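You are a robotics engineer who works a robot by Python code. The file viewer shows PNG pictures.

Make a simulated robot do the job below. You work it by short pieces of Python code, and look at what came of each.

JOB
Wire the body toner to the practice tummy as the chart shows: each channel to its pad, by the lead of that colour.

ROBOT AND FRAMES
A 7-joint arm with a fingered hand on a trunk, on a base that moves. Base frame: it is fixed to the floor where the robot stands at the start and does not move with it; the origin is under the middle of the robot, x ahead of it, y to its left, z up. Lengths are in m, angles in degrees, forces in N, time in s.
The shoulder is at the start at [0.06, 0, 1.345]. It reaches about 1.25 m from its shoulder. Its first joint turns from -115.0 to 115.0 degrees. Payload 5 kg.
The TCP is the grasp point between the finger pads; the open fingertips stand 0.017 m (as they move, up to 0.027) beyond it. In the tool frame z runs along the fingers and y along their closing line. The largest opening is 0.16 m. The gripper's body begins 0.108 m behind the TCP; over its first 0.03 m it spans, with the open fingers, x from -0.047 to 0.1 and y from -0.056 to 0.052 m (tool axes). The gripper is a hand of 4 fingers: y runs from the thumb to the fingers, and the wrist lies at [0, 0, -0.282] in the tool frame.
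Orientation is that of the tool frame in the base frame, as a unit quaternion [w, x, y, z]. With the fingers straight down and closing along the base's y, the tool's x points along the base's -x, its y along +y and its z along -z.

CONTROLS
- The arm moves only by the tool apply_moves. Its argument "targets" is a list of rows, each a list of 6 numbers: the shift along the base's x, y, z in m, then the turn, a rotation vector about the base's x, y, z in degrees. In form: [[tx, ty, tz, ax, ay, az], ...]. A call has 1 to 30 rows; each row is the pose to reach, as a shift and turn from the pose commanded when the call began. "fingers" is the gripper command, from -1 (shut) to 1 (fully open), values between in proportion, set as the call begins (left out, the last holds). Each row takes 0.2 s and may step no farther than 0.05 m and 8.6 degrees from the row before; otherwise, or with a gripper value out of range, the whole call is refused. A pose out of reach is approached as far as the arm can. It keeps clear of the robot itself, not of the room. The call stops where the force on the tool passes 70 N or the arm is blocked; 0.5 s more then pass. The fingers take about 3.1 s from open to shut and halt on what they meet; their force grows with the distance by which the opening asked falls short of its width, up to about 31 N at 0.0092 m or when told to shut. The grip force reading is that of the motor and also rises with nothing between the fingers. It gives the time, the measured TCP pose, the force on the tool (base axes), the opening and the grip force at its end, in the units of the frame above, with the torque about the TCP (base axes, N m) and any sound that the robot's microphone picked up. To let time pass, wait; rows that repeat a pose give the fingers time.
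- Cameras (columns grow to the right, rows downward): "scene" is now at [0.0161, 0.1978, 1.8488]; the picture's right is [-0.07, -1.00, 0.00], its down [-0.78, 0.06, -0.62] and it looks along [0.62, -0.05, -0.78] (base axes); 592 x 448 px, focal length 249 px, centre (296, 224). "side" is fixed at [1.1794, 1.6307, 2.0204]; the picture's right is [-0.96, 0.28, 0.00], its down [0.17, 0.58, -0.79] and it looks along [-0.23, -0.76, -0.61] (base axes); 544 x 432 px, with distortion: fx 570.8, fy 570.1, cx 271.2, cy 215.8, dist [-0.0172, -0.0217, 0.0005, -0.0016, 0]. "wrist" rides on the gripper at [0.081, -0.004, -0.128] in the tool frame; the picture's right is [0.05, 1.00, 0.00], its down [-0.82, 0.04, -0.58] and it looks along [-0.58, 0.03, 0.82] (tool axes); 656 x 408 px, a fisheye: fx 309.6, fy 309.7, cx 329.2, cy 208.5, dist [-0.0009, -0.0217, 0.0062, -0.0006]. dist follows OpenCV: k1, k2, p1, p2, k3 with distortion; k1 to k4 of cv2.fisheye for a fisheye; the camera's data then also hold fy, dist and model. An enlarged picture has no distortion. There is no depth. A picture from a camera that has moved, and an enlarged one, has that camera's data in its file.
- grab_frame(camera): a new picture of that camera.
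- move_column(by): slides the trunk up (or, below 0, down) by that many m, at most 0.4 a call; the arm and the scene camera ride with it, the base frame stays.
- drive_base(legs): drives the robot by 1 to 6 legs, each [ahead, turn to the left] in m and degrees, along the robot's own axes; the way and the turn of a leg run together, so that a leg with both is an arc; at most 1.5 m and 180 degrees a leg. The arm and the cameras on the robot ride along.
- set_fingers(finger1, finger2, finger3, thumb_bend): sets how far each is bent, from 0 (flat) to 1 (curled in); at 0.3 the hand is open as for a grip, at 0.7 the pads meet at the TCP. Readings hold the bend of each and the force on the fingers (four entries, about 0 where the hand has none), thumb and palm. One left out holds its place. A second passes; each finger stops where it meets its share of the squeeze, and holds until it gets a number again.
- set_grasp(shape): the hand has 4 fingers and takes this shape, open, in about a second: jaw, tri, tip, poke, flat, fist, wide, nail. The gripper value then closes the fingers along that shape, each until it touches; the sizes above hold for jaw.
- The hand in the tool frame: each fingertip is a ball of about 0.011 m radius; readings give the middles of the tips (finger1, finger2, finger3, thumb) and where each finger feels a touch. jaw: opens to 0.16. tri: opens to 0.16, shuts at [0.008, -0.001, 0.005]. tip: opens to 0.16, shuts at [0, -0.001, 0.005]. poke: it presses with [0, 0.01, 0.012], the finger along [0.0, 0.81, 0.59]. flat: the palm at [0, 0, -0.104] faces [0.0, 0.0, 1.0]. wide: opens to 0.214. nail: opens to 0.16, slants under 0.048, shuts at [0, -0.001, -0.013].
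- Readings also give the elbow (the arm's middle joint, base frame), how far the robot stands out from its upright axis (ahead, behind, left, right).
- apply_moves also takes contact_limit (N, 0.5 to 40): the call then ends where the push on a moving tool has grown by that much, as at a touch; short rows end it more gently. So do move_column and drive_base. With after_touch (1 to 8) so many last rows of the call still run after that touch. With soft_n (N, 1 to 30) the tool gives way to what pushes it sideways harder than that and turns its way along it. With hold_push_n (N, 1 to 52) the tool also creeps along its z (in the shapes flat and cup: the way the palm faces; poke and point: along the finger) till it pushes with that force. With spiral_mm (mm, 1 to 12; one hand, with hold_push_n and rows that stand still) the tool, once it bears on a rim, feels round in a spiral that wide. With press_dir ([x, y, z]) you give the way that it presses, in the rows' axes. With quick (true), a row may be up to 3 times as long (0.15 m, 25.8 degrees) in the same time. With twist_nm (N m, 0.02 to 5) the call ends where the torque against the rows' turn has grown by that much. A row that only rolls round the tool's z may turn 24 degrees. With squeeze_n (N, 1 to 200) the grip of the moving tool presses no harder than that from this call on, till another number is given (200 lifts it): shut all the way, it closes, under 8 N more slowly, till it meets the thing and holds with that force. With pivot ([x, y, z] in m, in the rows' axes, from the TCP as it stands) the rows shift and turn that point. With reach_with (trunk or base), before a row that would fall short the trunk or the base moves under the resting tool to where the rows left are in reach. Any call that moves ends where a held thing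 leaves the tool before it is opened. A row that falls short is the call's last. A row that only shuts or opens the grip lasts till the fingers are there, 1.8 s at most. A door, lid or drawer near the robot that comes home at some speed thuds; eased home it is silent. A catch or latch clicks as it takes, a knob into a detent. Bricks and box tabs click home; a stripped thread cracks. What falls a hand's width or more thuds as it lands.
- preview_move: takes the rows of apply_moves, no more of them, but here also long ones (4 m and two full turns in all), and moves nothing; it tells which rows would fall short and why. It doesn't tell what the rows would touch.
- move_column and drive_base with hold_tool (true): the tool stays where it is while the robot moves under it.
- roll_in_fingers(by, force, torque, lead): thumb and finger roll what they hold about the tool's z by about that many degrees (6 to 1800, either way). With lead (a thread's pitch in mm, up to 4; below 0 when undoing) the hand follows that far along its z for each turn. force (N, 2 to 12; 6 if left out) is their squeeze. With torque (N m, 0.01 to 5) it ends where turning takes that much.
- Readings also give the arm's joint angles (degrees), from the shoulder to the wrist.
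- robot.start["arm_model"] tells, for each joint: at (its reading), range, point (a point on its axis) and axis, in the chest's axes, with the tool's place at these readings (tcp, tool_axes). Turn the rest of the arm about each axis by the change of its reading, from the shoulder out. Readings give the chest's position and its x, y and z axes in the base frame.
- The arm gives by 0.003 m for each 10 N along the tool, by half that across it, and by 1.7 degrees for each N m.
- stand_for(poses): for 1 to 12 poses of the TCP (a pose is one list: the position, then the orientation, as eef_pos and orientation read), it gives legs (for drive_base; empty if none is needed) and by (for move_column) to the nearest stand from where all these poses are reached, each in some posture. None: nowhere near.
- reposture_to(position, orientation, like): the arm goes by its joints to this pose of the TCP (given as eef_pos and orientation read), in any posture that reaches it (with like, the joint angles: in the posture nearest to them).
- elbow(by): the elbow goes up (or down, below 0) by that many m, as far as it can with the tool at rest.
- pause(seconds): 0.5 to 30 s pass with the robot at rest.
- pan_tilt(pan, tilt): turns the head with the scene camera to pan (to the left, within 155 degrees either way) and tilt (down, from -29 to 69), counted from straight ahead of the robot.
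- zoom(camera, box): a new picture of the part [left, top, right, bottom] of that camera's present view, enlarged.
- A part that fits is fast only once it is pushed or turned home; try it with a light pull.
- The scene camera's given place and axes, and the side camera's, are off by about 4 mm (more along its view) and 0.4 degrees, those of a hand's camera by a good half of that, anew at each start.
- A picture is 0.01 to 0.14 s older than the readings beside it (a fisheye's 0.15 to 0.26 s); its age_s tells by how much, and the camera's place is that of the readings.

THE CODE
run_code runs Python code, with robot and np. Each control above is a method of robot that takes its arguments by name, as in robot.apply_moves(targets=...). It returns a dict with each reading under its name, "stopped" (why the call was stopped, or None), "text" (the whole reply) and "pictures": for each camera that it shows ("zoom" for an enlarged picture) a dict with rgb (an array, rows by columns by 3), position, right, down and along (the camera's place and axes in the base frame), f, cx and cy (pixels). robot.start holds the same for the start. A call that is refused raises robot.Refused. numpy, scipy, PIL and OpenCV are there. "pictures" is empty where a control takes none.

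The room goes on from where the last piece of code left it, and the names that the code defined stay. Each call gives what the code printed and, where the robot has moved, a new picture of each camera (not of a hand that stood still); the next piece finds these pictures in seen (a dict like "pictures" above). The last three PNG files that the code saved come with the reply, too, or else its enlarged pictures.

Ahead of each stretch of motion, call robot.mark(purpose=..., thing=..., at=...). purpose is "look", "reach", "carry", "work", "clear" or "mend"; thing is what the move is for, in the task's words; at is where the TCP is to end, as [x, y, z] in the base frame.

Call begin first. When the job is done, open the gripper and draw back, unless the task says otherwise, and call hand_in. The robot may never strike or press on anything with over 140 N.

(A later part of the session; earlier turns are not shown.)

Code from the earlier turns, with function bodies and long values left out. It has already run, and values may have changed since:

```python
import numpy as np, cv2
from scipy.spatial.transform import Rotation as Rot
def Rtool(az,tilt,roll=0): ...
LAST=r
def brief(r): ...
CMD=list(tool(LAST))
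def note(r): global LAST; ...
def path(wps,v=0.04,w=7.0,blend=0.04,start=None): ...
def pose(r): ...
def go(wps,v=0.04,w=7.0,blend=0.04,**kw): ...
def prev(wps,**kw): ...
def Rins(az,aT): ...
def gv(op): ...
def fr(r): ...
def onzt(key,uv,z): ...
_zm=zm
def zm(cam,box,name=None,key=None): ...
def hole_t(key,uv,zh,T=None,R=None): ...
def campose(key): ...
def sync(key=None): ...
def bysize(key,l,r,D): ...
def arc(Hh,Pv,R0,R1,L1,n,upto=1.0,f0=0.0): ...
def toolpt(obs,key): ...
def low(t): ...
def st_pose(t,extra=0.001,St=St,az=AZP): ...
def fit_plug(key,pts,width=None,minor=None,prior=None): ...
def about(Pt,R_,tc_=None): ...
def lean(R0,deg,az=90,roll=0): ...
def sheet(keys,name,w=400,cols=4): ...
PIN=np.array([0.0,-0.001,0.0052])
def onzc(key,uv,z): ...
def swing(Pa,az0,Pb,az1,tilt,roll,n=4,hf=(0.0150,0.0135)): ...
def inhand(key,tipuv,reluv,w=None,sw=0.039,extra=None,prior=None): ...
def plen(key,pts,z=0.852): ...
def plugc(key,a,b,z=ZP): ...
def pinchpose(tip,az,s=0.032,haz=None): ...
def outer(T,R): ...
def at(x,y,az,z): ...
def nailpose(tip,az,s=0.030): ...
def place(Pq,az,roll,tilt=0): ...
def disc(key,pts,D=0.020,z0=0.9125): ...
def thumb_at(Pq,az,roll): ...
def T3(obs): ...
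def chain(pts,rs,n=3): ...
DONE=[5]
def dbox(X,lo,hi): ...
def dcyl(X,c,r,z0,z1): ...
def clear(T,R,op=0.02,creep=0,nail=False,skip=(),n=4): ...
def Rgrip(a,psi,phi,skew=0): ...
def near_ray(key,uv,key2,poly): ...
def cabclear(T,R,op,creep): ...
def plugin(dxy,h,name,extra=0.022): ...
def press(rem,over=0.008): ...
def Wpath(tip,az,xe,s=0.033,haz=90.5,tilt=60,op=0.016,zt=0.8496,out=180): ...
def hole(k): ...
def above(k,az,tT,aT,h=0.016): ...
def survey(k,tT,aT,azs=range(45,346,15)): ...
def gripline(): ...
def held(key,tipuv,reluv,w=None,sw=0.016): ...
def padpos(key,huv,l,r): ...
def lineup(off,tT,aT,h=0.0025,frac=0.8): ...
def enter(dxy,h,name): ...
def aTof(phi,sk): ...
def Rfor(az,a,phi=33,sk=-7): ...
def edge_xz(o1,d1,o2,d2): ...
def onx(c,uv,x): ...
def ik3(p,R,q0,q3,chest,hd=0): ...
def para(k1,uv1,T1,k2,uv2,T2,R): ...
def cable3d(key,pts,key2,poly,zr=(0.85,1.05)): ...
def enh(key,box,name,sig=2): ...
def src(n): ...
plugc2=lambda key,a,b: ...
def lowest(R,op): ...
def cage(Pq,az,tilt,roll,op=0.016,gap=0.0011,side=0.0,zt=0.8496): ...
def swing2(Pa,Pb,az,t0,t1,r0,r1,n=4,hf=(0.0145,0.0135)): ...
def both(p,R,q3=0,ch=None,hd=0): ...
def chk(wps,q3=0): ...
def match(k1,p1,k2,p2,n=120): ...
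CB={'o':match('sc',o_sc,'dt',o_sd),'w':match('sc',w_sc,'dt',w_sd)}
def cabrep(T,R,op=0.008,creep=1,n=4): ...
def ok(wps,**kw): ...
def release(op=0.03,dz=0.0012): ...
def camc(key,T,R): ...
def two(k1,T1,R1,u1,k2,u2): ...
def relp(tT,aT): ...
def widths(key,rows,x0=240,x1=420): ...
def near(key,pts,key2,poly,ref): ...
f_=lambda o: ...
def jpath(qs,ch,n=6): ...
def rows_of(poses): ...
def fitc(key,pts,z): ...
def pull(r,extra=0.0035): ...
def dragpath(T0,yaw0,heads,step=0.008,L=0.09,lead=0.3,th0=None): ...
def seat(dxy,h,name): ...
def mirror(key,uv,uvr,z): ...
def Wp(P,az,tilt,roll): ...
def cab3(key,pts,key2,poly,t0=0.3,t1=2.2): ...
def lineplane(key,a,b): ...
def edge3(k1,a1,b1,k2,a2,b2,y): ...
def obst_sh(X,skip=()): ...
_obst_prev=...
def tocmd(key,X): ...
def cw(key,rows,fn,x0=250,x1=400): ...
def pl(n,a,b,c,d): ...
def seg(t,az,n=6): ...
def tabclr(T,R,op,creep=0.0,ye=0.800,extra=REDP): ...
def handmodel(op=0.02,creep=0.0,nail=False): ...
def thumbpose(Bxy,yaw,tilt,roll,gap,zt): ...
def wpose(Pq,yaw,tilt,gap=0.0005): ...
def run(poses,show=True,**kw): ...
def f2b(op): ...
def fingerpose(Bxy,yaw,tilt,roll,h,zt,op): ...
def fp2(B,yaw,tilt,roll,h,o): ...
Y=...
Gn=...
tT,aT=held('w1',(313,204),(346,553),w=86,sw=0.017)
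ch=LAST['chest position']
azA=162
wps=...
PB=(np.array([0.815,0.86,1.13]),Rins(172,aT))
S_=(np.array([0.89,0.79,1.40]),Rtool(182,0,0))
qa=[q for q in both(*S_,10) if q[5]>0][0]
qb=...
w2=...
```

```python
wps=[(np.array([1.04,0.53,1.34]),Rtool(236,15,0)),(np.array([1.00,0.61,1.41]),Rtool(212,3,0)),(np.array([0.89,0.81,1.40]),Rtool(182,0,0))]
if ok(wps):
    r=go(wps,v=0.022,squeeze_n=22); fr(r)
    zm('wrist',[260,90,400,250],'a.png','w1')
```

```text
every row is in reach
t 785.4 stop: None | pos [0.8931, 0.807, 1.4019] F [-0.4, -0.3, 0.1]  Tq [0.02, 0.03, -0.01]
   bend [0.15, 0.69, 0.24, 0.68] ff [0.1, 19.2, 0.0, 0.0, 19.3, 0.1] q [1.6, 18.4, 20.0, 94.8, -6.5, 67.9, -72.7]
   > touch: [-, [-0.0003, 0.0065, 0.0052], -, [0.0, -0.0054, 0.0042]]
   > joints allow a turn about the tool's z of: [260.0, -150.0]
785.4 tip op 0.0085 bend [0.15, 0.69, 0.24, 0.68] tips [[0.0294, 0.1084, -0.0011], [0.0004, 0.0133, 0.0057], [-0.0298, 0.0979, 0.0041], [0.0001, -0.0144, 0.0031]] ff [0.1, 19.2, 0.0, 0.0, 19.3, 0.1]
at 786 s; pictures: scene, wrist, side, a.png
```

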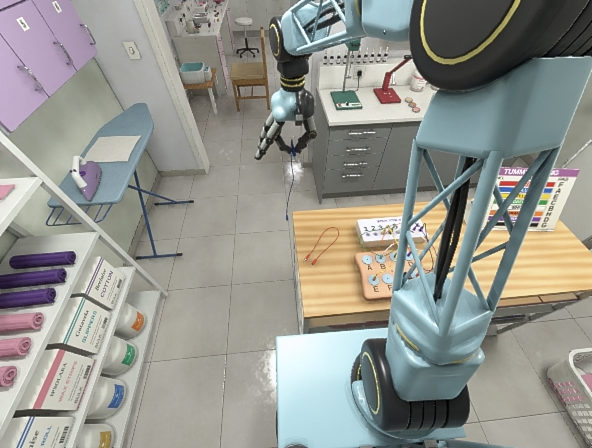

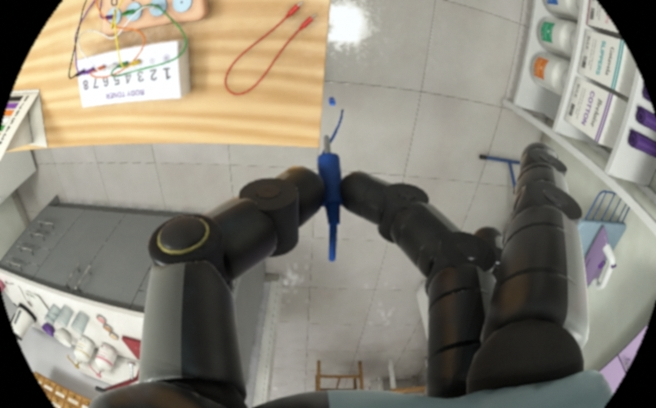

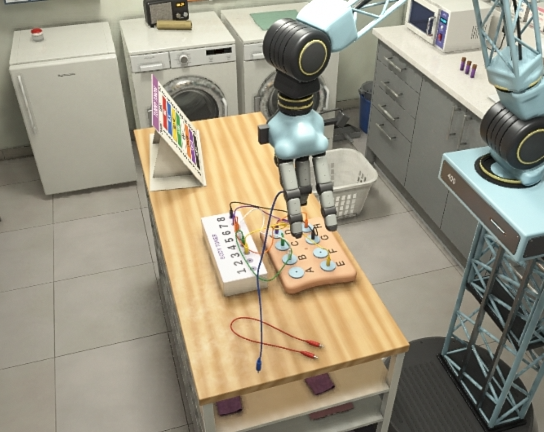

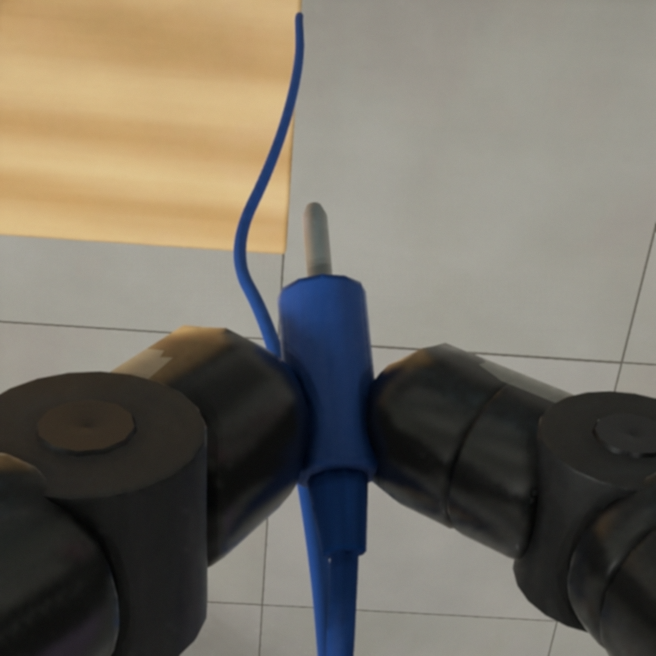

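```python
PB=(np.array([0.82,0.885,1.14]),Rins(172,aT))
qa=LAST['joint angles']; qb=[q for q in both(*PB,5) if q[5]<0][0]; print(qa,qb)
print([np.round(p,2).tolist() for p,R_ in jpath([qa,qb],LAST['chest position'],8)])
qq=Rot.from_matrix(PB[1]).as_quat()
r=note(robot.reposture_to(position=[float(x) for x in PB[0]],orientation=[float(qq[3]),float(qq[0]),float(qq[1]),float(qq[2])],like=[float(x) for x in qb])); brief(r); fr(r)
Tm,Rm=pose(r); print(Tm-PB[0],np.degrees(Rot.from_matrix(Rm@PB[1].T).magnitude()))
CMD[:]=[PB[0].copy(),PB[1].copy()] if np.linalg.norm(Tm-PB[0])<0.006 else [Tm,Rm]
zm('wrist',[260,90,400,250],'a.png','w1')
```

```text
[1.6, 18.4, 20.0, 94.8, -6.5, 67.9, -72.7] [-25, 25, 5, 138, 41, -25, -99]
[[0.89, 0.87, 1.35], [0.89, 0.91, 1.31], [0.88, 0.94, 1.27], [0.87, 0.96, 1.24], [0.86, 0.96, 1.21], [0.85, 0.95, 1.18], [0.84, 0.93, 1.16], [0.82, 0.89, 1.14]]
t 797.6 stop: None | pos [0.8204, 0.8849, 1.1406] F [-0.2, 0.6, -0.3]  Tq [-0.02, 0.0, -0.01]
   bend [0.15, 0.69, 0.24, 0.68] ff [0.0, 19.1, 0.1, 0.1, 19.0, 0.0] q [-28.0, 25.1, 2.4, 137.9, 40.4, -23.8, -98.6]
   > touch: [-, [-0.0002, 0.0057, 0.0049], -, [0.0001, -0.006, 0.0042]]
797.6 tip op 0.0086 bend [0.15, 0.69, 0.24, 0.68] tips [[0.0294, 0.1084, -0.0011], [0.0004, 0.0133, 0.0057], [-0.0298, 0.0979, 0.0041], [0.0001, -0.0144, 0.0031]] ff [0.0, 19.1, 0.1, 0.1, 19.0, 0.0]
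[ 0.0004 -0.0001  0.0006] 0.41663209136388035
at 798 s; pictures: scene, wrist, side, a.png
```

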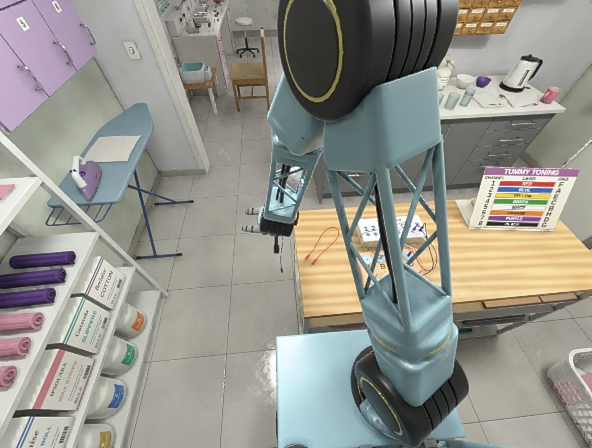

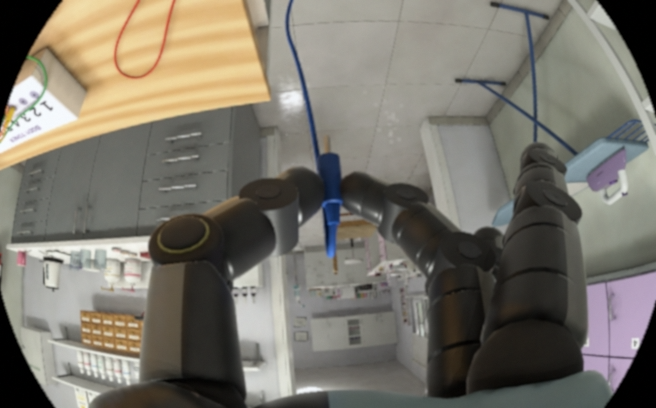

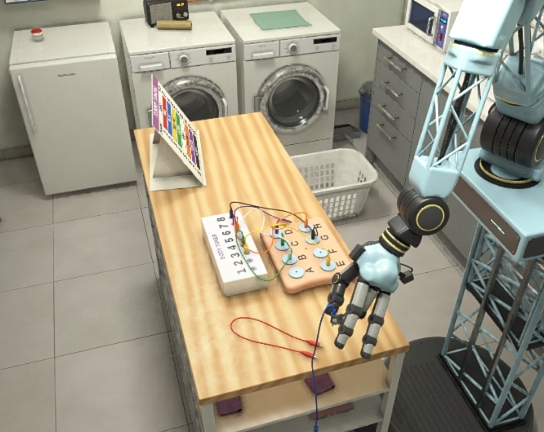

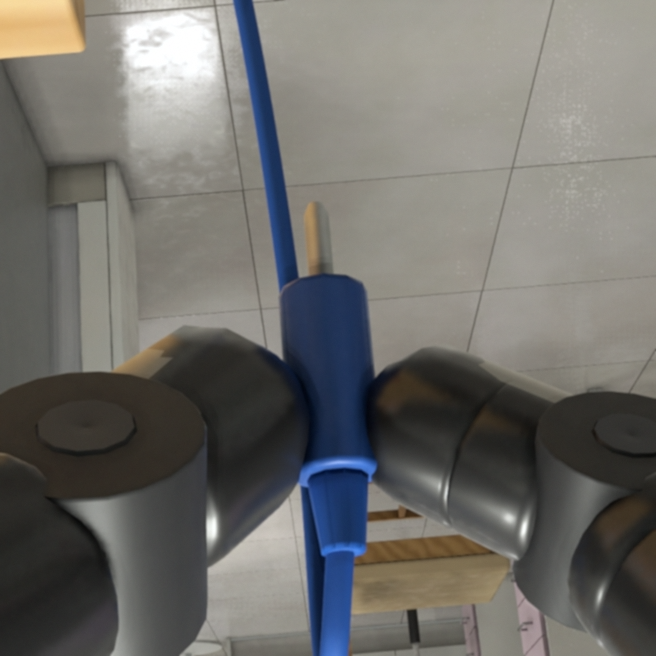

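```python
ch=LAST['chest position']
w2=[(np.array([0.825,0.80,1.08]),Rins(170,aTof(34,-7))),(np.array([0.83,0.68,1.035]),Rins(166,aTof(31,-7))),(np.array([0.79,0.56,1.0]),Rins(azA,aTof(35,-7))),above('A',azA,tT,aT,0.028)]
print(['%.3f'%np.linalg.norm(p-0.282*R_[:,2]-np.array(ch)-[0.06,0,0]) for p,R_ in path(w2)])
print(min(clear(p,R_,0.008,creep=1,n=1)[0] for p,R_ in path(w2)),min(cabrep(p,R_,n=1)[0] for p,R_ in path(w2)))
if ok(w2):
    robot.mark(purpose='carry',thing='blue plug to pad A',at=[float(x) for x in w2[-1][0]])
    r=go(w2,v=0.02,squeeze_n=24); fr(r); print(r['elbow'])
    zm('wrist',[260,40,400,240],'a.png','w1'); zm('side',[240,225,360,410],'b.png','sd1'); zm('side',[272,235,322,285],'c.png','sd2')
```

```text
['0.422', '0.417', '0.412', '0.410', '0.409', '0.410', '0.406', '0.398', '0.388', '0.383', '0.382', '0.385', '0.388']
(28.1, 'th', 'plugB') (31, 'th', 'w')
every row is in reach
t 806.2 stop: None | pos [0.7635, 0.4959, 0.9615] F [0.2, 0.1, 0.6]  Tq [0.04, -0.02, -0.03]
   bend [0.15, 0.69, 0.24, 0.68] ff [0.0, 20.6, 0.0, 0.1, 20.4, 0.0] q [27.0, 50.6, 1.9, 143.0, -16.2, -50.6, -87.3]
   > touch: [-, [-0.0001, 0.0063, 0.0053], -, [0.0007, -0.0061, 0.0035]]
   > joints allow a turn about the tool's z of: [270.0, -170.0]
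806.2 tip op 0.0085 bend [0.15, 0.69, 0.24, 0.68] tips [[0.0294, 0.1084, -0.0011], [0.0004, 0.0133, 0.0057], [-0.0298, 0.0979, 0.0041], [0.0001, -0.0144, 0.0031]] ff [0.0, 20.6, 0.0, 0.1, 20.4, 0.0]
[0.6422, 0.4695, 1.6427]
at 808 s; pictures: scene, wrist, side, a.png, b.png, c.png
```

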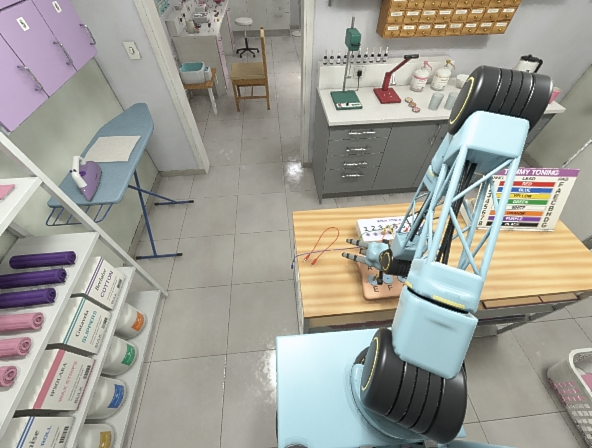

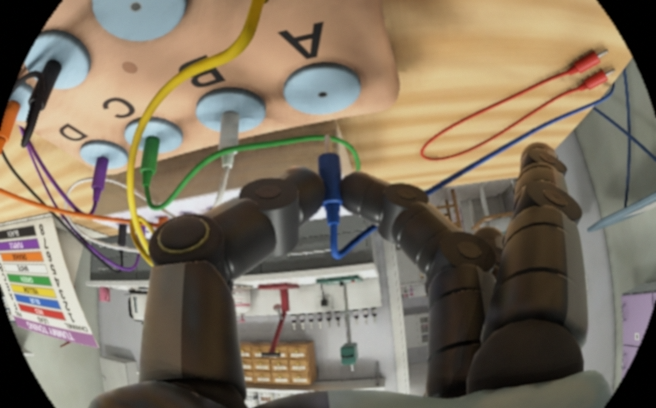

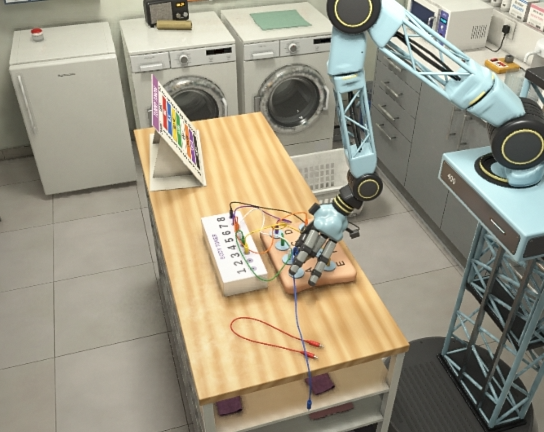

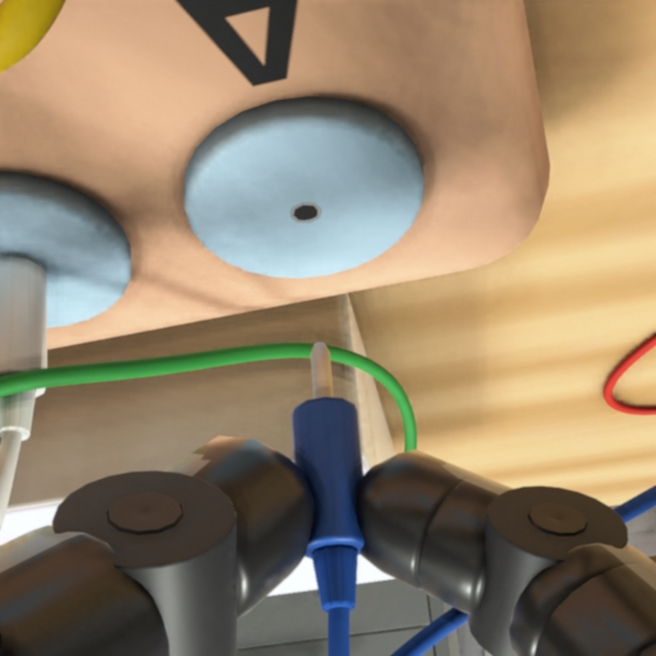

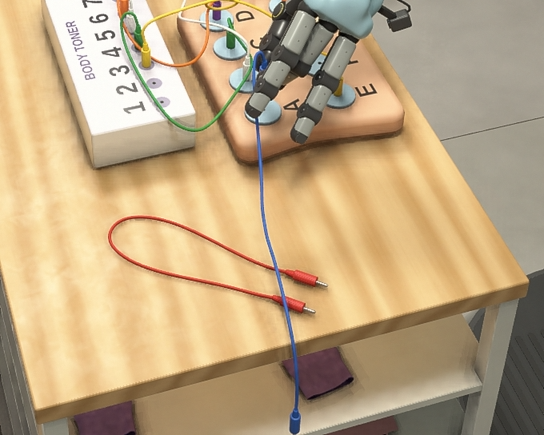

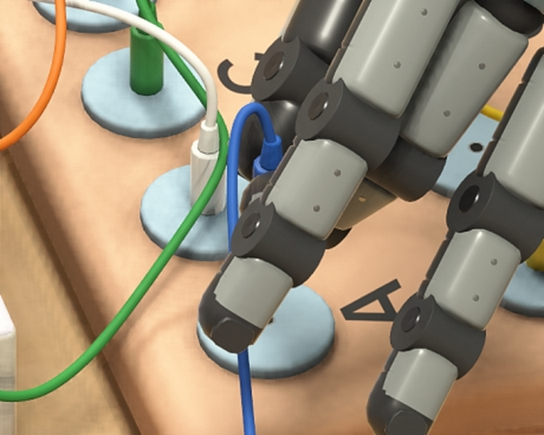

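```python
zm('wrist',[275,50,370,125],'a.png','w2'); zm('wrist',[270,100,390,240],'b.png','w3'); zm('side',[285,243,310,278],'c.png','sd2')
```

```text
at 810 s; pictures: a.png, b.png, c.png
```

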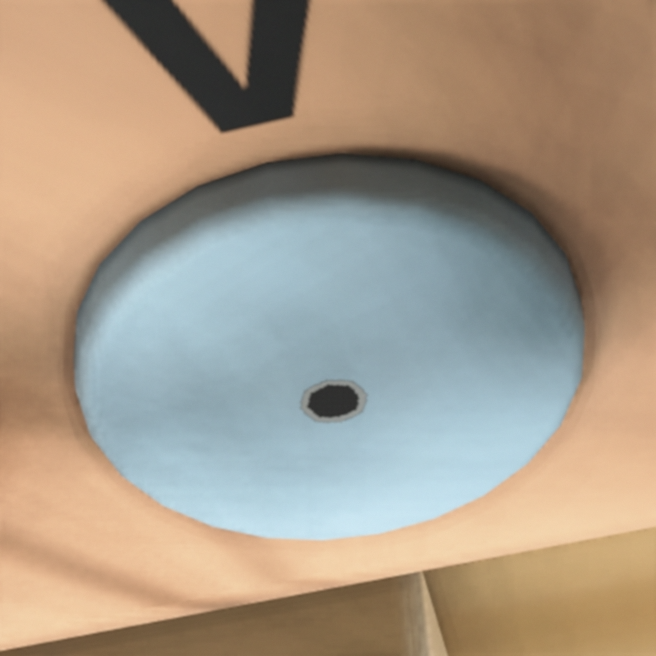

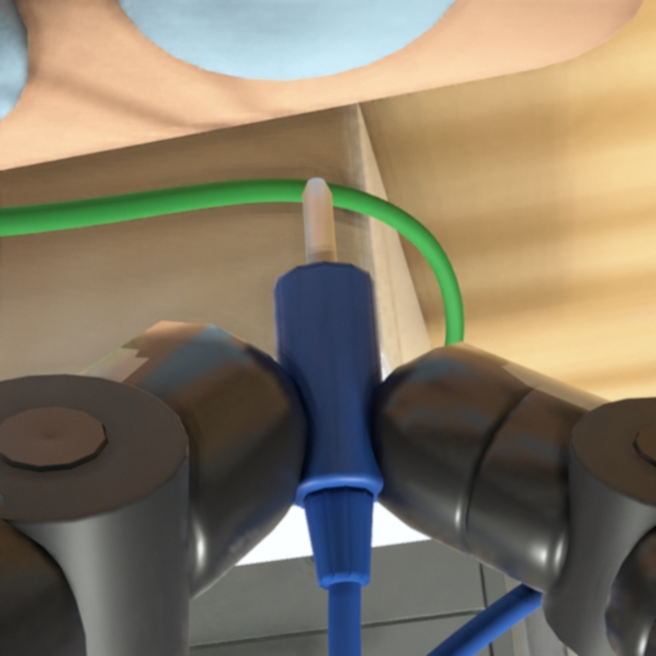

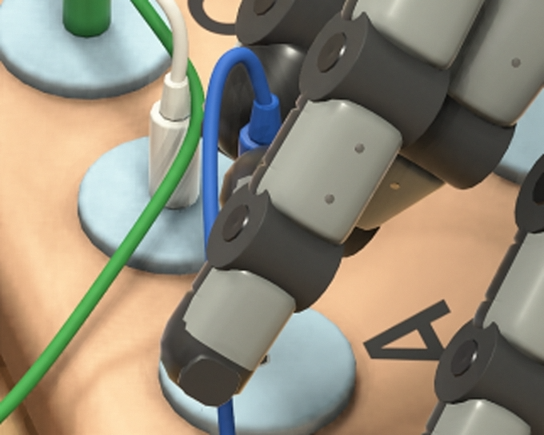

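```python
T,R=CMD[0].copy(),CMD[1].copy()
tT,aT=held('w3',(316,177),(345,581),w=98,sw=0.017)
H1=padpos('w2',(334,401),(75,362),(584,335)); H2=tocmd('w2',T3([('w2',(334,401)),('sd2',(258,356))])); r3=tocmd('w3',T3([('w3',(345,581)),('sd2',(266,99))]))
print('H',H1,H2,'tip',T+R@tT,'rel held',T+R@(tT-0.05*aT),'rel tri',r3,'axis',R@aT)
print(T+R@tT-H1, r3+0.05*(R@aT)-H2)
```

```text
tip [ 0.0197 -0.0032  0.0308] phi 37.5 skew -5.6 s 32.9 res [0.8 2.5] G [0.0003 0.0001 0.0044]
[0.7664 0.4956 0.8963] [0.0003 0.0003]
[0.7664 0.4947 0.9741] [0.0004 0.0004]
H [0.7674 0.4957 0.8956] [0.7662 0.4956 0.8968] tip [0.7666 0.4961 0.9243] rel held [0.7662 0.4951 0.9742] rel tri [0.7662 0.4948 0.9746] axis [ 0.007   0.0204 -0.9998]
[-0.0008  0.0004  0.0287] [0.0003 0.0002 0.0278]
at 810 s; pictures: none, as the robot has not moved
```

```python
r=lineup(np.array([0.0,0.0003,0.028]),tT,aT,h=0.003); fr(r)
zm('wrist',[295,100,360,165],'a.png','w2'); zm('side',[283,250,313,285],'c.png','sd2')
```

```text
t 811.5 stop: None | pos [0.7633, 0.4951, 0.9348] F [-0.4, 0.3, -1.4]  Tq [0.0, -0.02, 0.01]
   bend [0.15, 0.69, 0.24, 0.68] ff [0.0, 20.7, 0.1, 0.0, 20.5, 0.0] q [25.6, 54.5, 1.1, 141.6, -14.6, -53.3, -88.5]
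   > touch: [-, [0.0005, 0.0065, 0.0049], -, [0.0001, -0.0073, 0.0042]]
   > joints allow a turn about the tool's z of: [250.0, -170.0]
811.5 tip op 0.0085 bend [0.15, 0.69, 0.24, 0.68] tips [[0.0294, 0.1084, -0.0011], [0.0004, 0.0133, 0.0057], [-0.0298, 0.0979, 0.0041], [0.0001, -0.0144, 0.0031]] ff [0.0, 20.7, 0.1, 0.0, 20.5, 0.0]
at 812 s; pictures: scene, wrist, side, a.png, c.png
```

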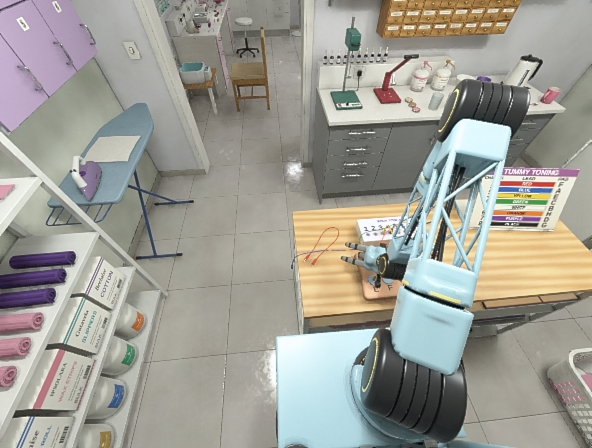

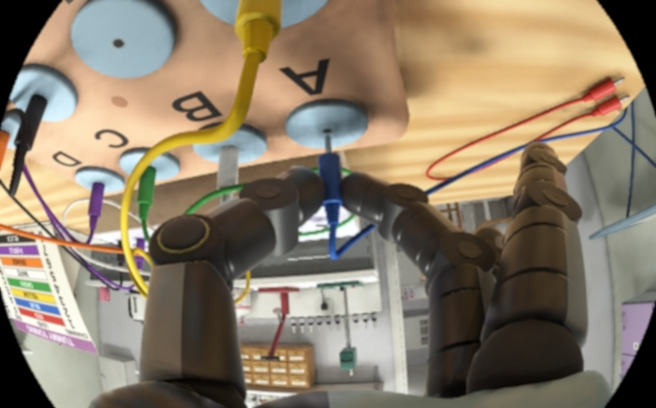

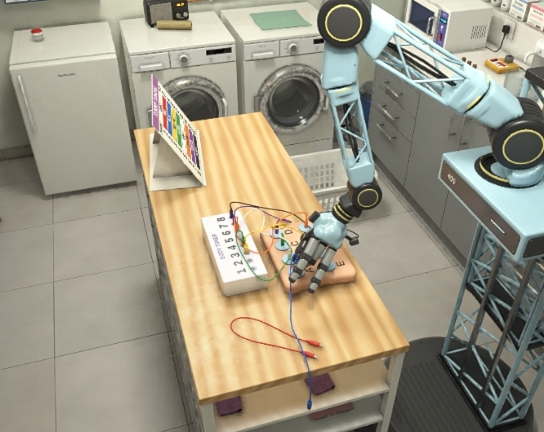

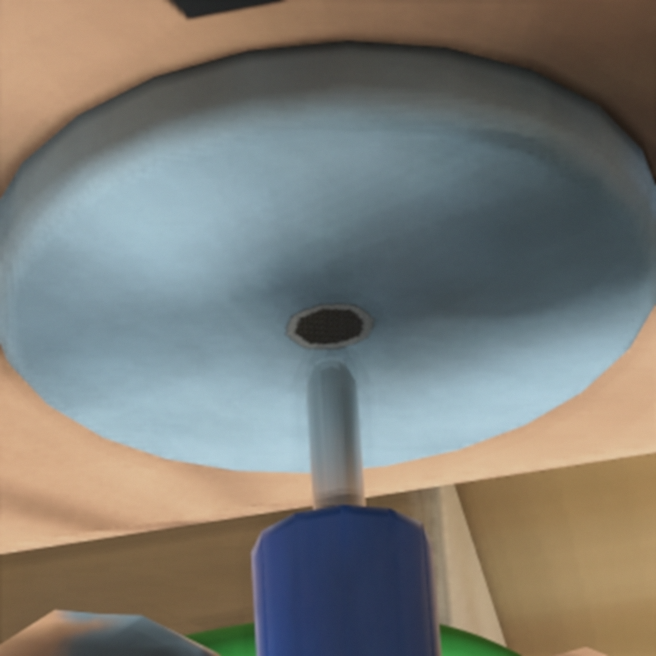

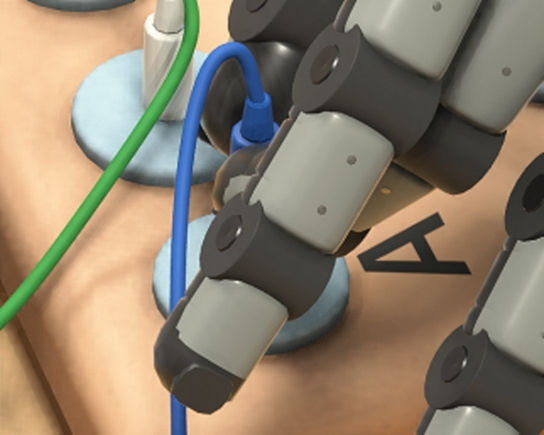

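```python
def seat(dxy,h,name):
    r,dep=enter(dxy,h,name)
    if not r['stopped'] and abs(r['wrist_force'][2])<3.6:
        r=press(0.0098,0.0072)
        if 'snap' in r['text']:
            robot.mark(purpose='work',thing=name.replace(' into ',' in ')+': light pull',at=[float(x) for x in CMD[0]+[0,0,0.008]])
            r=pull(r,0.002 if r['stopped'] else 0.0035); fr(r)
    return r
r=seat(np.array([0.0,0.0]),0.003,'blue plug into pad A')
zm('wrist',[270,100,390,240],'b.png','w3'); zm('side',[240,225,360,425],'c.png','sd1')
```

```text
t 813.2 stop: None | pos [0.7634, 0.4956, 0.9282] F [-0.4, 0.3, 1.5]  Tq [-0.01, -0.04, -0.02]
   bend [0.15, 0.69, 0.24, 0.68] ff [0.0, 21.2, 0.1, 0.0, 21.1, 0.1] q [25.5, 55.5, 1.0, 141.1, -14.5, -53.8, -88.6]
   > touch: [-, [-0.0009, 0.0058, 0.0056], -, [-0.0001, -0.0067, 0.0037]]
   > joints allow a turn about the tool's z of: [250.0, -170.0]
depth 4.0 mm [0.0, 21.2, 0.1, 0.0, 21.1, 0.1]
t 815.0 stop: None | pos [0.7638, 0.4962, 0.9167] F [0.2, -2.1, 16.6]  Tq [-0.04, -0.02, -0.02]
   bend [0.15, 0.69, 0.24, 0.68] ff [0.0, 24.3, 0.0, 0.0, 26.2, 0.0] q [25.1, 57.4, 0.8, 140.3, -14.2, -55.2, -88.8]
   > touch: [-, [0.0, 0.0071, 0.0047], -, [-0.0004, -0.0061, 0.0039]]
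   > joints allow a turn about the tool's z of: [240.0, -170.0]
   > heard: snap
815.0 tip op 0.0091 bend [0.15, 0.69, 0.24, 0.68] tips [[0.0294, 0.1084, -0.0011], [0.0003, 0.0129, 0.0046], [-0.0298, 0.0979, 0.0041], [0.0001, -0.0144, 0.0031]] ff [0.0, 24.3, 0.0, 0.0, 26.2, 0.0]
pull [0.7, -0.1, -6.5] None []
815.7 tip op 0.0092 bend [0.15, 0.69, 0.24, 0.68] tips [[0.0294, 0.1084, -0.0011], [0.0003, 0.0129, 0.0046], [-0.0298, 0.0979, 0.0041], [0.0, -0.0155, 0.003]] ff [0.1, 21.6, 0.0, 0.0, 21.7, 0.0]
at 816 s; pictures: scene, wrist, side, b.png, c.png
```

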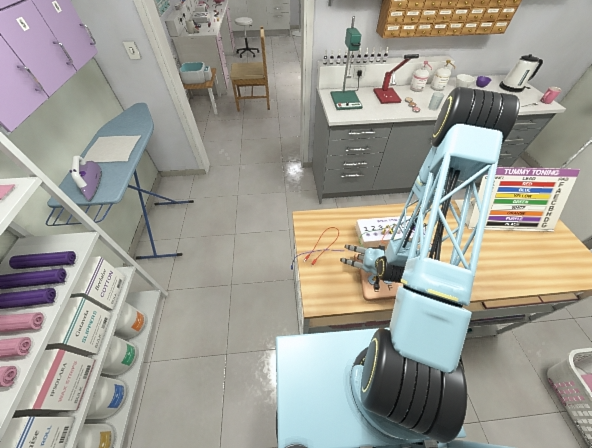

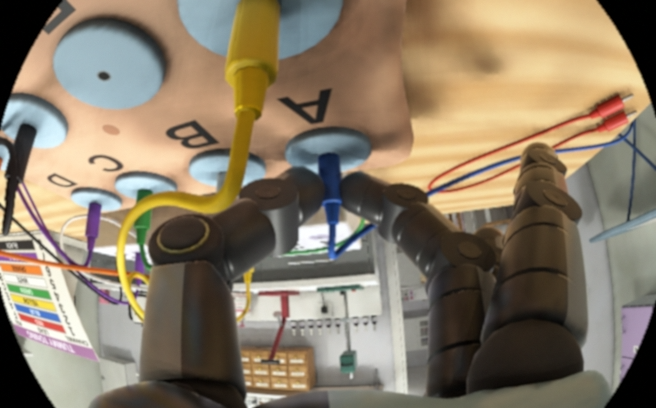

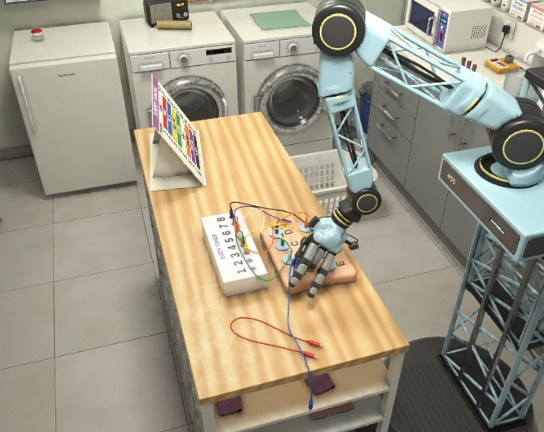

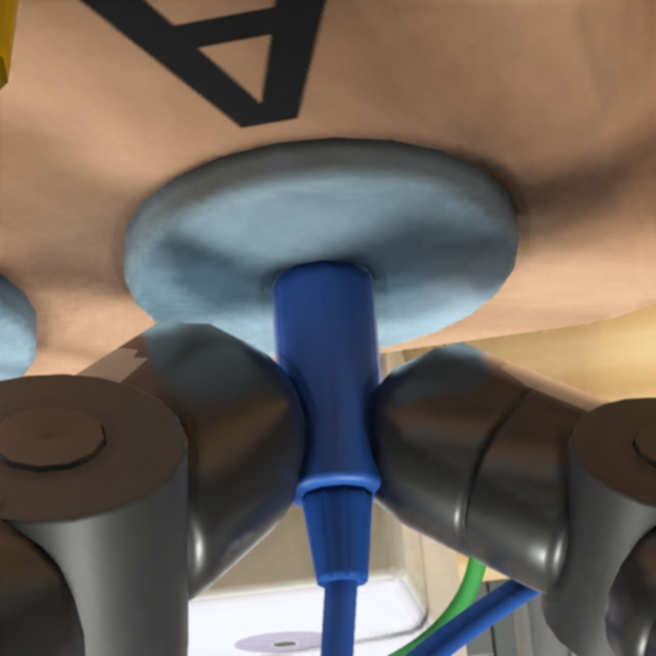

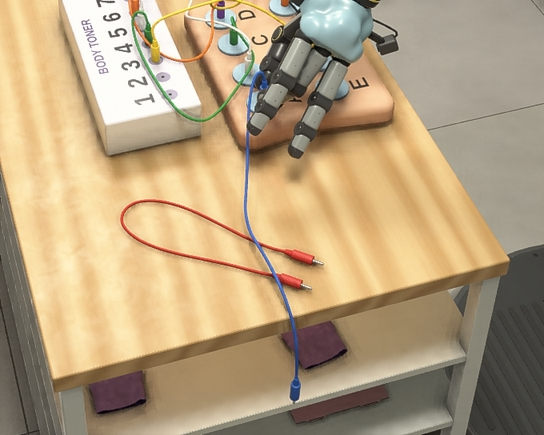

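```python
DONE.append('A')
zm('side',[290,370,335,420],'a.png','sd2'); zm('scene',[275,245,315,280],'b.png','sc4')
```

```text
at 816 s; pictures: a.png, b.png
```

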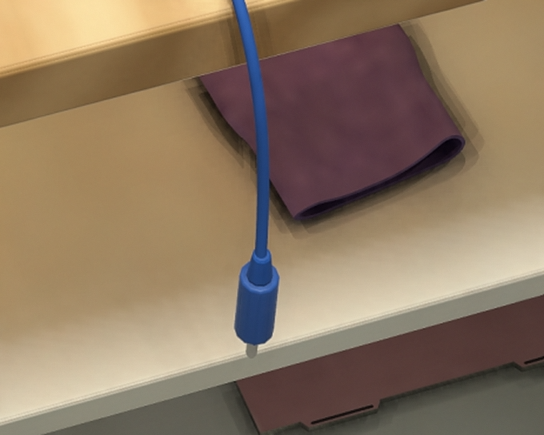

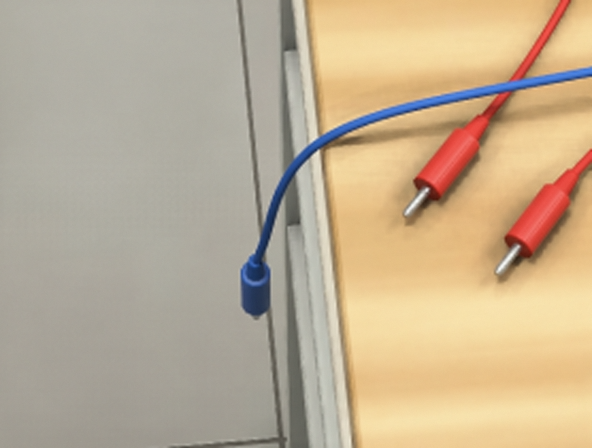

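```python
rel=T3([('sd2',(261,255)),('sc4',(256,261))]); tip=T3([('sd2',(250,357)),('sc4',(256,319))]); a=(tip-rel)/np.linalg.norm(tip-rel); print(a,np.linalg.norm(tip-rel))
def obst_sh(X,skip=()):
    D=_obst_prev(X,skip)
    if 'shelf1' in D: D['shelf1']=dbox(X,(0.566,-0.55,0.655),(1.11,0.793,0.671))
    return D
obst=obst_sh
T,R=CMD[0].copy(),CMD[1].copy(); ch=LAST['chest position']
Rg=Rfor(98,a,34,-5); Tg=tip-0.0335*a-Rg@PIN; Tp=Tg-0.045*Rg[:,2]+[0,0.005,0]; print(clear(Tg,Rg,0.024))
T1=T-[0,0,0.002]-0.035*R[:,2]+[0,0,0.006]
wps=[(T1,R),(np.array([0.765,0.545,1.02]),Rins(150,aTof(28,-5))),(np.array([0.79,0.72,1.0]),Rins(122,aTof(28,-5))),(np.array([0.81,0.87,0.92]),Rins(103,aTof(33,-5))),(Tp+[0,0.02,0.04],Rg),(Tp,Rg)]
ps=path(wps,v=0.03,blend=0.025)
for p,R_ in ps: print(np.round(p,3),'d %.3f'%np.linalg.norm(p-0.282*R_[:,2]-np.array(ch)-[0.06,0,0]),clear(p,R_,0.026,n=1),[q for q in both(p,R_,0) if q[5]<0])
ok(wps+[(Tg,Rg)])
```

```text
[0.8352 0.8276 0.7686] [0.0006 0.0006]
[0.8367 0.8282 0.7188] [0.0005 0.0005]
[ 0.0296  0.0125 -0.9995] 0.04985660333815821
[(30.8, 'f3', 'table'), (34.1, 'th', 'table'), (47.3, 'palm', 'table'), (49.9, 'f2', 'table')]
[0.757 0.497 0.931] d 0.396 [(6.9, 'f2', 'plugA')] [[25, 55, 0, 142, -15, -54, -88]]
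[0.748 0.501 0.95 ] d 0.379 [(12.3, 'th', 'plugA')] [[25, 52, 0, 144, -14, -53, -87]]
[0.749 0.513 0.974] d 0.368 [(18.8, 'th', 'plugA')] [[21, 47, 0, 146, -9, -48, -83]]
[0.757 0.529 0.998] d 0.369 [(35.5, 'th', 'plugA')] [[16, 42, 0, 145, -2, -39, -80]]
[0.764 0.549 1.014] d 0.376 [(55.9, 'th', 'plugA')] [[11, 38, 0, 145, 7, -32, -79]]
[0.769 0.575 1.017] d 0.381 [(73.2, 'th', 'plugA')] [[5, 38, 0, 144, 17, -30, -79]]
[0.774 0.605 1.013] d 0.390 [(91.8, 'th', 'plugA')] [[-1, 38, 0, 143, 28, -29, -79]]
[0.778 0.634 1.01 ] d 0.402 [(115.2, 'th', 'plugA')] [[-7, 39, 0, 141, 39, -28, -80]]
[0.782 0.663 1.007] d 0.419 [(134.0, 'th', 'table')] [[-12, 40, 0, 139, 51, -27, -82]]
[0.786 0.692 1.003] d 0.440 [(130.7, 'th', 'table')] [[-17, 40, 0, 136, 64, -27, -86]]
[0.79  0.72  0.997] d 0.462 [(124.5, 'th', 'table')] [[-21, 42, 0, 133, 76, -27, -90]]
[0.794 0.747 0.986] d 0.486 [(113.1, 'th', 'table')] [[-24, 44, 0, 130, 85, -28, -92]]
[0.797 0.773 0.972] d 0.512 [(99.3, 'th', 'table')] [[-28, 47, 0, 126, 93, -30, -94]]
[0.801 0.799 0.958] d 0.540 [(85.5, 'th', 'table')] [[-31, 49, 0, 122, 101, -32, -97]]
[0.804 0.825 0.944] d 0.569 [(72.6, 'th', 'table')] [[-33, 52, 0, 118, 109, -34, -99]]
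[0.808 0.851 0.93 ] d 0.599 [(69.1, 'th', 'table')] [[-35, 55, 0, 114, 115, -36, -101]]
[0.812 0.868 0.91 ] d 0.625 [(63.9, 'th', 'table')] [[-37, 58, 0, 110, 119, -38, -101]]
[0.817 0.874 0.883] d 0.645 [(54.8, 'th', 'table')] [[-37, 61, 0, 106, 120, -38, -99]]
[0.822 0.877 0.854] d 0.665 [(55.3, 'th', 'table')] [[-37, 65, 0, 103, 120, -39, -97]]
[0.826 0.873 0.826] d 0.679 [(53.1, 'th', 'table')] [[-36, 68, 0, 101, 119, -38, -95]]
[0.826 0.865 0.805] d 0.685 [(49.6, 'th', 'table')] [[-36, 70, 0, 100, 117, -38, -94]]
[0.826 0.859 0.794] d 0.687 [(47.2, 'th', 'table')] [[-35, 71, 0, 99, 116, -37, -93]]
every row is in reach
at 816 s; pictures: scene, wrist, side
```

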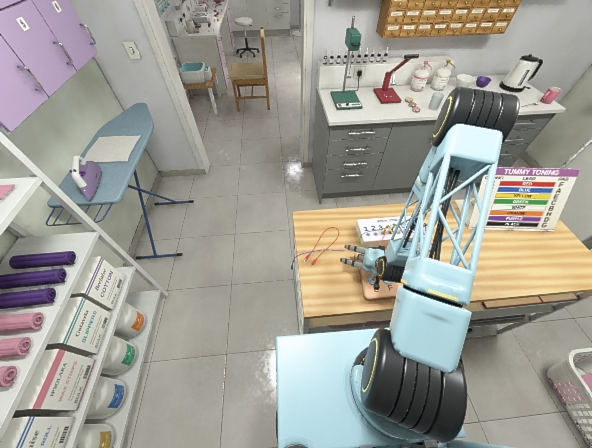

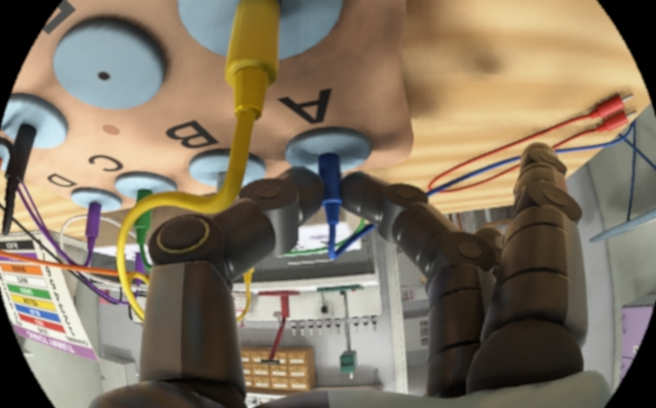

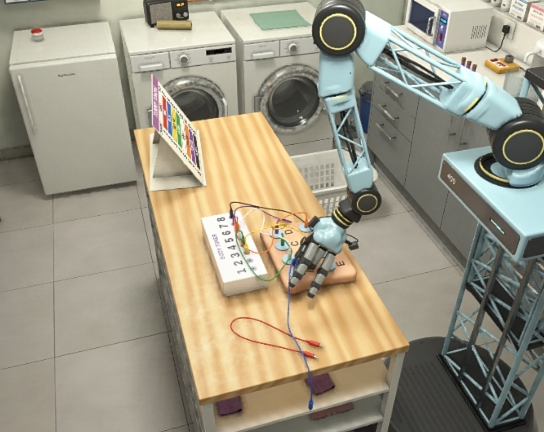

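```python
import inspect
robot.mark(purpose='clear',thing='blue plug in pad A',at=[float(x) for x in ps[3][0]])
r=release(op=0.026,dz=0.002); fr(r)
r=run(ps[:4]); fr(r)
print([np.round(p[0],3) for p in ps])
```

```text
817.0 tip op 0.0241 bend [0.14, 0.65, 0.17, 0.64] tips [[0.0298, 0.1094, -0.0019], [0.0008, 0.0194, 0.0063], [-0.0298, 0.1058, 0.0008], [0.0004, -0.0232, 0.0029]] ff [0.0, 0.0, 0.0, 0.0, 0.2, 0.0]
t 818.3 stop: None | pos [0.7576, 0.5284, 0.9988] F [-0.9, -0.6, 0.6]  Tq [0.02, 0.02, 0.0]
   bend [0.01, 0.64, 0.03, 0.63] ff [0.0, 0.0, 0.0, 0.0, 0.0, 0.0] q [18.2, 41.7, 3.3, 145.5, 0.7, -38.8, -83.5]
   > joints allow a turn about the tool's z of: [310.0, -190.0]
818.3 tip op 0.0267 bend [0.01, 0.64, 0.03, 0.63] tips [[0.0304, 0.1237, -0.0142], [0.0005, 0.0225, 0.0059], [-0.0306, 0.1221, -0.0119], [0.0004, -0.0263, 0.0041]] ff [0.0, 0.0, 0.0, 0.0, 0.0, 0.0]
[array([0.757, 0.497, 0.931]), array([0.748, 0.501, 0.95 ]), array([0.749, 0.513, 0.974]), array([0.757, 0.529, 0.998]), array([0.764, 0.549, 1.014]), array([0.769, 0.575, 1.017]), array([0.774, 0.605, 1.013]), array([0.778, 0.634, 1.01 ]), array([0.782, 0.663, 1.007]), array([0.786, 0.692, 1.003]), array([0.79 , 0.72 , 0.997]), array([0.794, 0.747, 0.986]), array([0.797, 0.773, 0.972]), array([0.801, 0.799, 0.958]), array([0.804, 0.825, 0.944]), array([0.808, 0.851, 0.93 ]), array([0.812, 0.868, 0.91 ]), array([0.817, 0.874, 0.883]), array([0.822, 0.877, 0.854]), array([0.826, 0.873, 0.826]), array([0.826, 0.865, 0.805]), array([0.826, 0.859, 0.794])]
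at 818 s; pictures: scene, wrist, side
```

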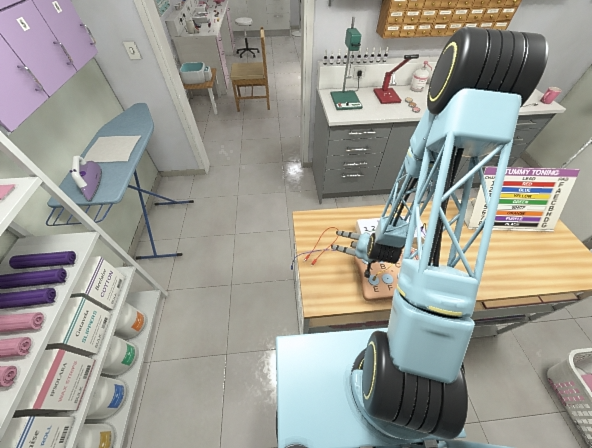

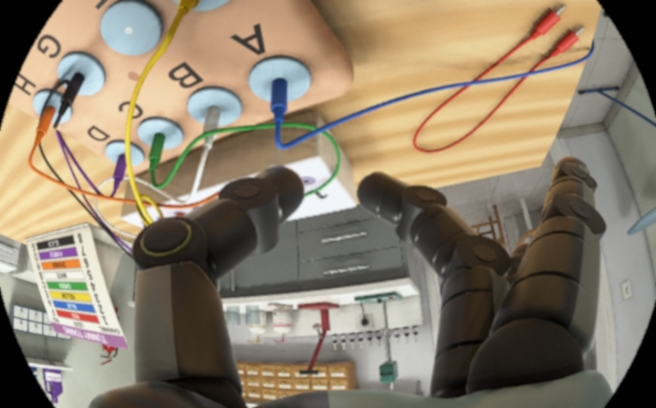

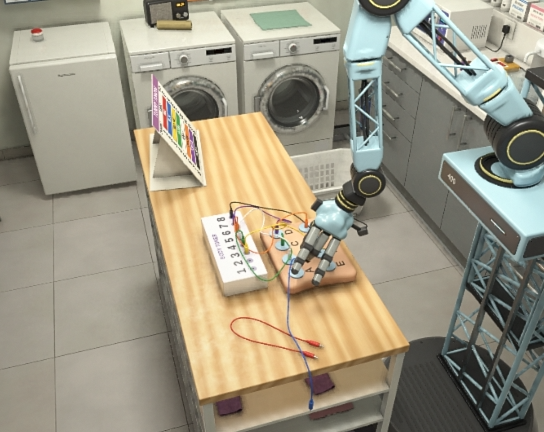

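```python
import linecache
# show my last few pieces of code for reference
ks=sorted([k for k in linecache.cache if k.startswith('code')],key=lambda s:int(s[4:]) if s[4:].isdigit() else -1)
print(ks[-8:])
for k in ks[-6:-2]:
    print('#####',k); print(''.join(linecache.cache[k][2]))
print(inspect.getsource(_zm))
zm('side',[280,370,350,425],'a.png','s1');zm('scene',[270,235,330,280],'b.png','c1')
```

```text
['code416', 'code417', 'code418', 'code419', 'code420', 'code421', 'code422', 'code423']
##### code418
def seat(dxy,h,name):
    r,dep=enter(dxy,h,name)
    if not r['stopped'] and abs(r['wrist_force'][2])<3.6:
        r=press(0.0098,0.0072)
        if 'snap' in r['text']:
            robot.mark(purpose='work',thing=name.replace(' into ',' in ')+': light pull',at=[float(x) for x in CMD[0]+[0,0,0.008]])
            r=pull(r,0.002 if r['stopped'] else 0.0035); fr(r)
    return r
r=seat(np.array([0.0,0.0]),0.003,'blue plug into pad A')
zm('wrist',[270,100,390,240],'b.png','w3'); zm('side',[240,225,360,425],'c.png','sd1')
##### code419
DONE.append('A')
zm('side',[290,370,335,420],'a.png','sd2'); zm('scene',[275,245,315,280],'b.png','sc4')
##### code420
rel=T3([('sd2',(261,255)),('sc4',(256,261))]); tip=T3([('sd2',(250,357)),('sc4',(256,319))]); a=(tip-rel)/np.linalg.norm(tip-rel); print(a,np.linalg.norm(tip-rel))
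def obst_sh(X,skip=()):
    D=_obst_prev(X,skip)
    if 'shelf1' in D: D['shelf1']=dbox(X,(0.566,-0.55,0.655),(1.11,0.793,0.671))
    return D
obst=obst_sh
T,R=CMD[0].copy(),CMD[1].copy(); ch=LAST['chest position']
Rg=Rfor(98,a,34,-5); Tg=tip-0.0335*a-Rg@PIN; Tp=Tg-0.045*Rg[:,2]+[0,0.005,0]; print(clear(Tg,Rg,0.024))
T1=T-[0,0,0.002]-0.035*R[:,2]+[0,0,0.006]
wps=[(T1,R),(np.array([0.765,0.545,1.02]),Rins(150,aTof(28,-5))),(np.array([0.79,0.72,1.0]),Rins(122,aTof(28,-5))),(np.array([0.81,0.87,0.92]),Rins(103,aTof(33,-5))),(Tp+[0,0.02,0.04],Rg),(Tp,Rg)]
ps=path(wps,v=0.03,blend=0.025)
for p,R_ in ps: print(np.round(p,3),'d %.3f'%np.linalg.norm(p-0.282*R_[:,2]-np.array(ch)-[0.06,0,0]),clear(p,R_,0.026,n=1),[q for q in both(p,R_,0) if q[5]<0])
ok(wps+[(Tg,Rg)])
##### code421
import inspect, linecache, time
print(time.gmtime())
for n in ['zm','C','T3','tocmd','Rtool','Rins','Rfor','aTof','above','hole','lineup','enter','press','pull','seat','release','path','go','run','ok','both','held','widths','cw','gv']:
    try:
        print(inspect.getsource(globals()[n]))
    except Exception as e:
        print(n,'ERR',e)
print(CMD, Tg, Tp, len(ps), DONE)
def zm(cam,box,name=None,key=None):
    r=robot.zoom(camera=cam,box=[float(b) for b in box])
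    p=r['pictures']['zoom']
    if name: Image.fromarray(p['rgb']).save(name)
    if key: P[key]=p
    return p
at 818 s; pictures: a.png, b.png
```

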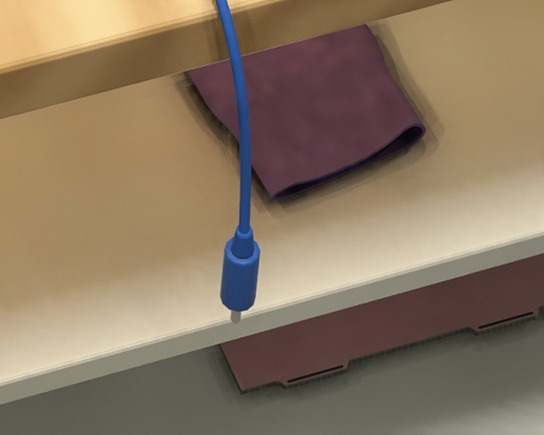

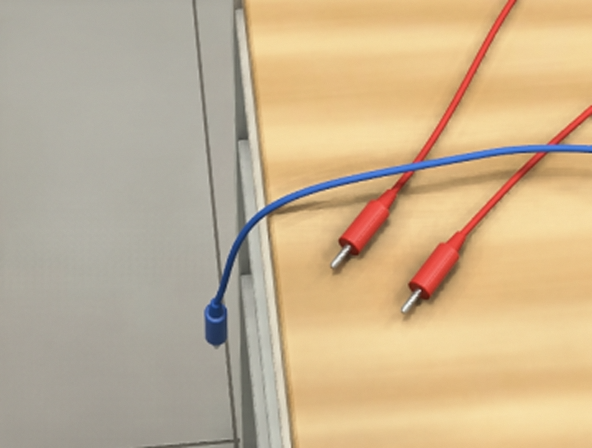

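```python
rel2=T3([('s1',(245,229)),('c1',(217,298))]); tip2=T3([('s1',(235,322)),('c1',(216,348))]); print(rel2-rel,tip2-tip)
if np.linalg.norm(rel2-rel)<0.008:
    robot.mark(purpose='reach',thing='free blue plug',at=[float(x) for x in Tg])
    r=run(ps[4:],fingers=gv(0.024))
    zm('wrist',[260,60,400,250],'a.png','w1'); zm('side',[270,350,360,430],'b.png','s1'); zm('scene',[255,235,325,290],'c.png','c1')
```

```text
[0.8352 0.8274 0.7709] [0.0018 0.0018]
[0.8358 0.8279 0.7187] [0.0007 0.0007]
[ 0.     -0.0002  0.0023] [-0.0009 -0.0003 -0.0001]
t 822.3 stop: None | pos [0.8278, 0.8587, 0.7932] F [0.3, -0.4, -0.1]  Tq [-0.04, 0.02, 0.01]
   bend [0.02, 0.64, 0.01, 0.64] ff [0.0, 0.0, 0.0, 0.0, 0.1, 0.1] q [-33.9, 71.6, 2.4, 99.2, 113.1, -39.2, -91.3]
   > joints allow a turn about the tool's z of: [300.0, -80.0]
at 822 s; pictures: scene, wrist, side, a.png, b.png, c.png
```

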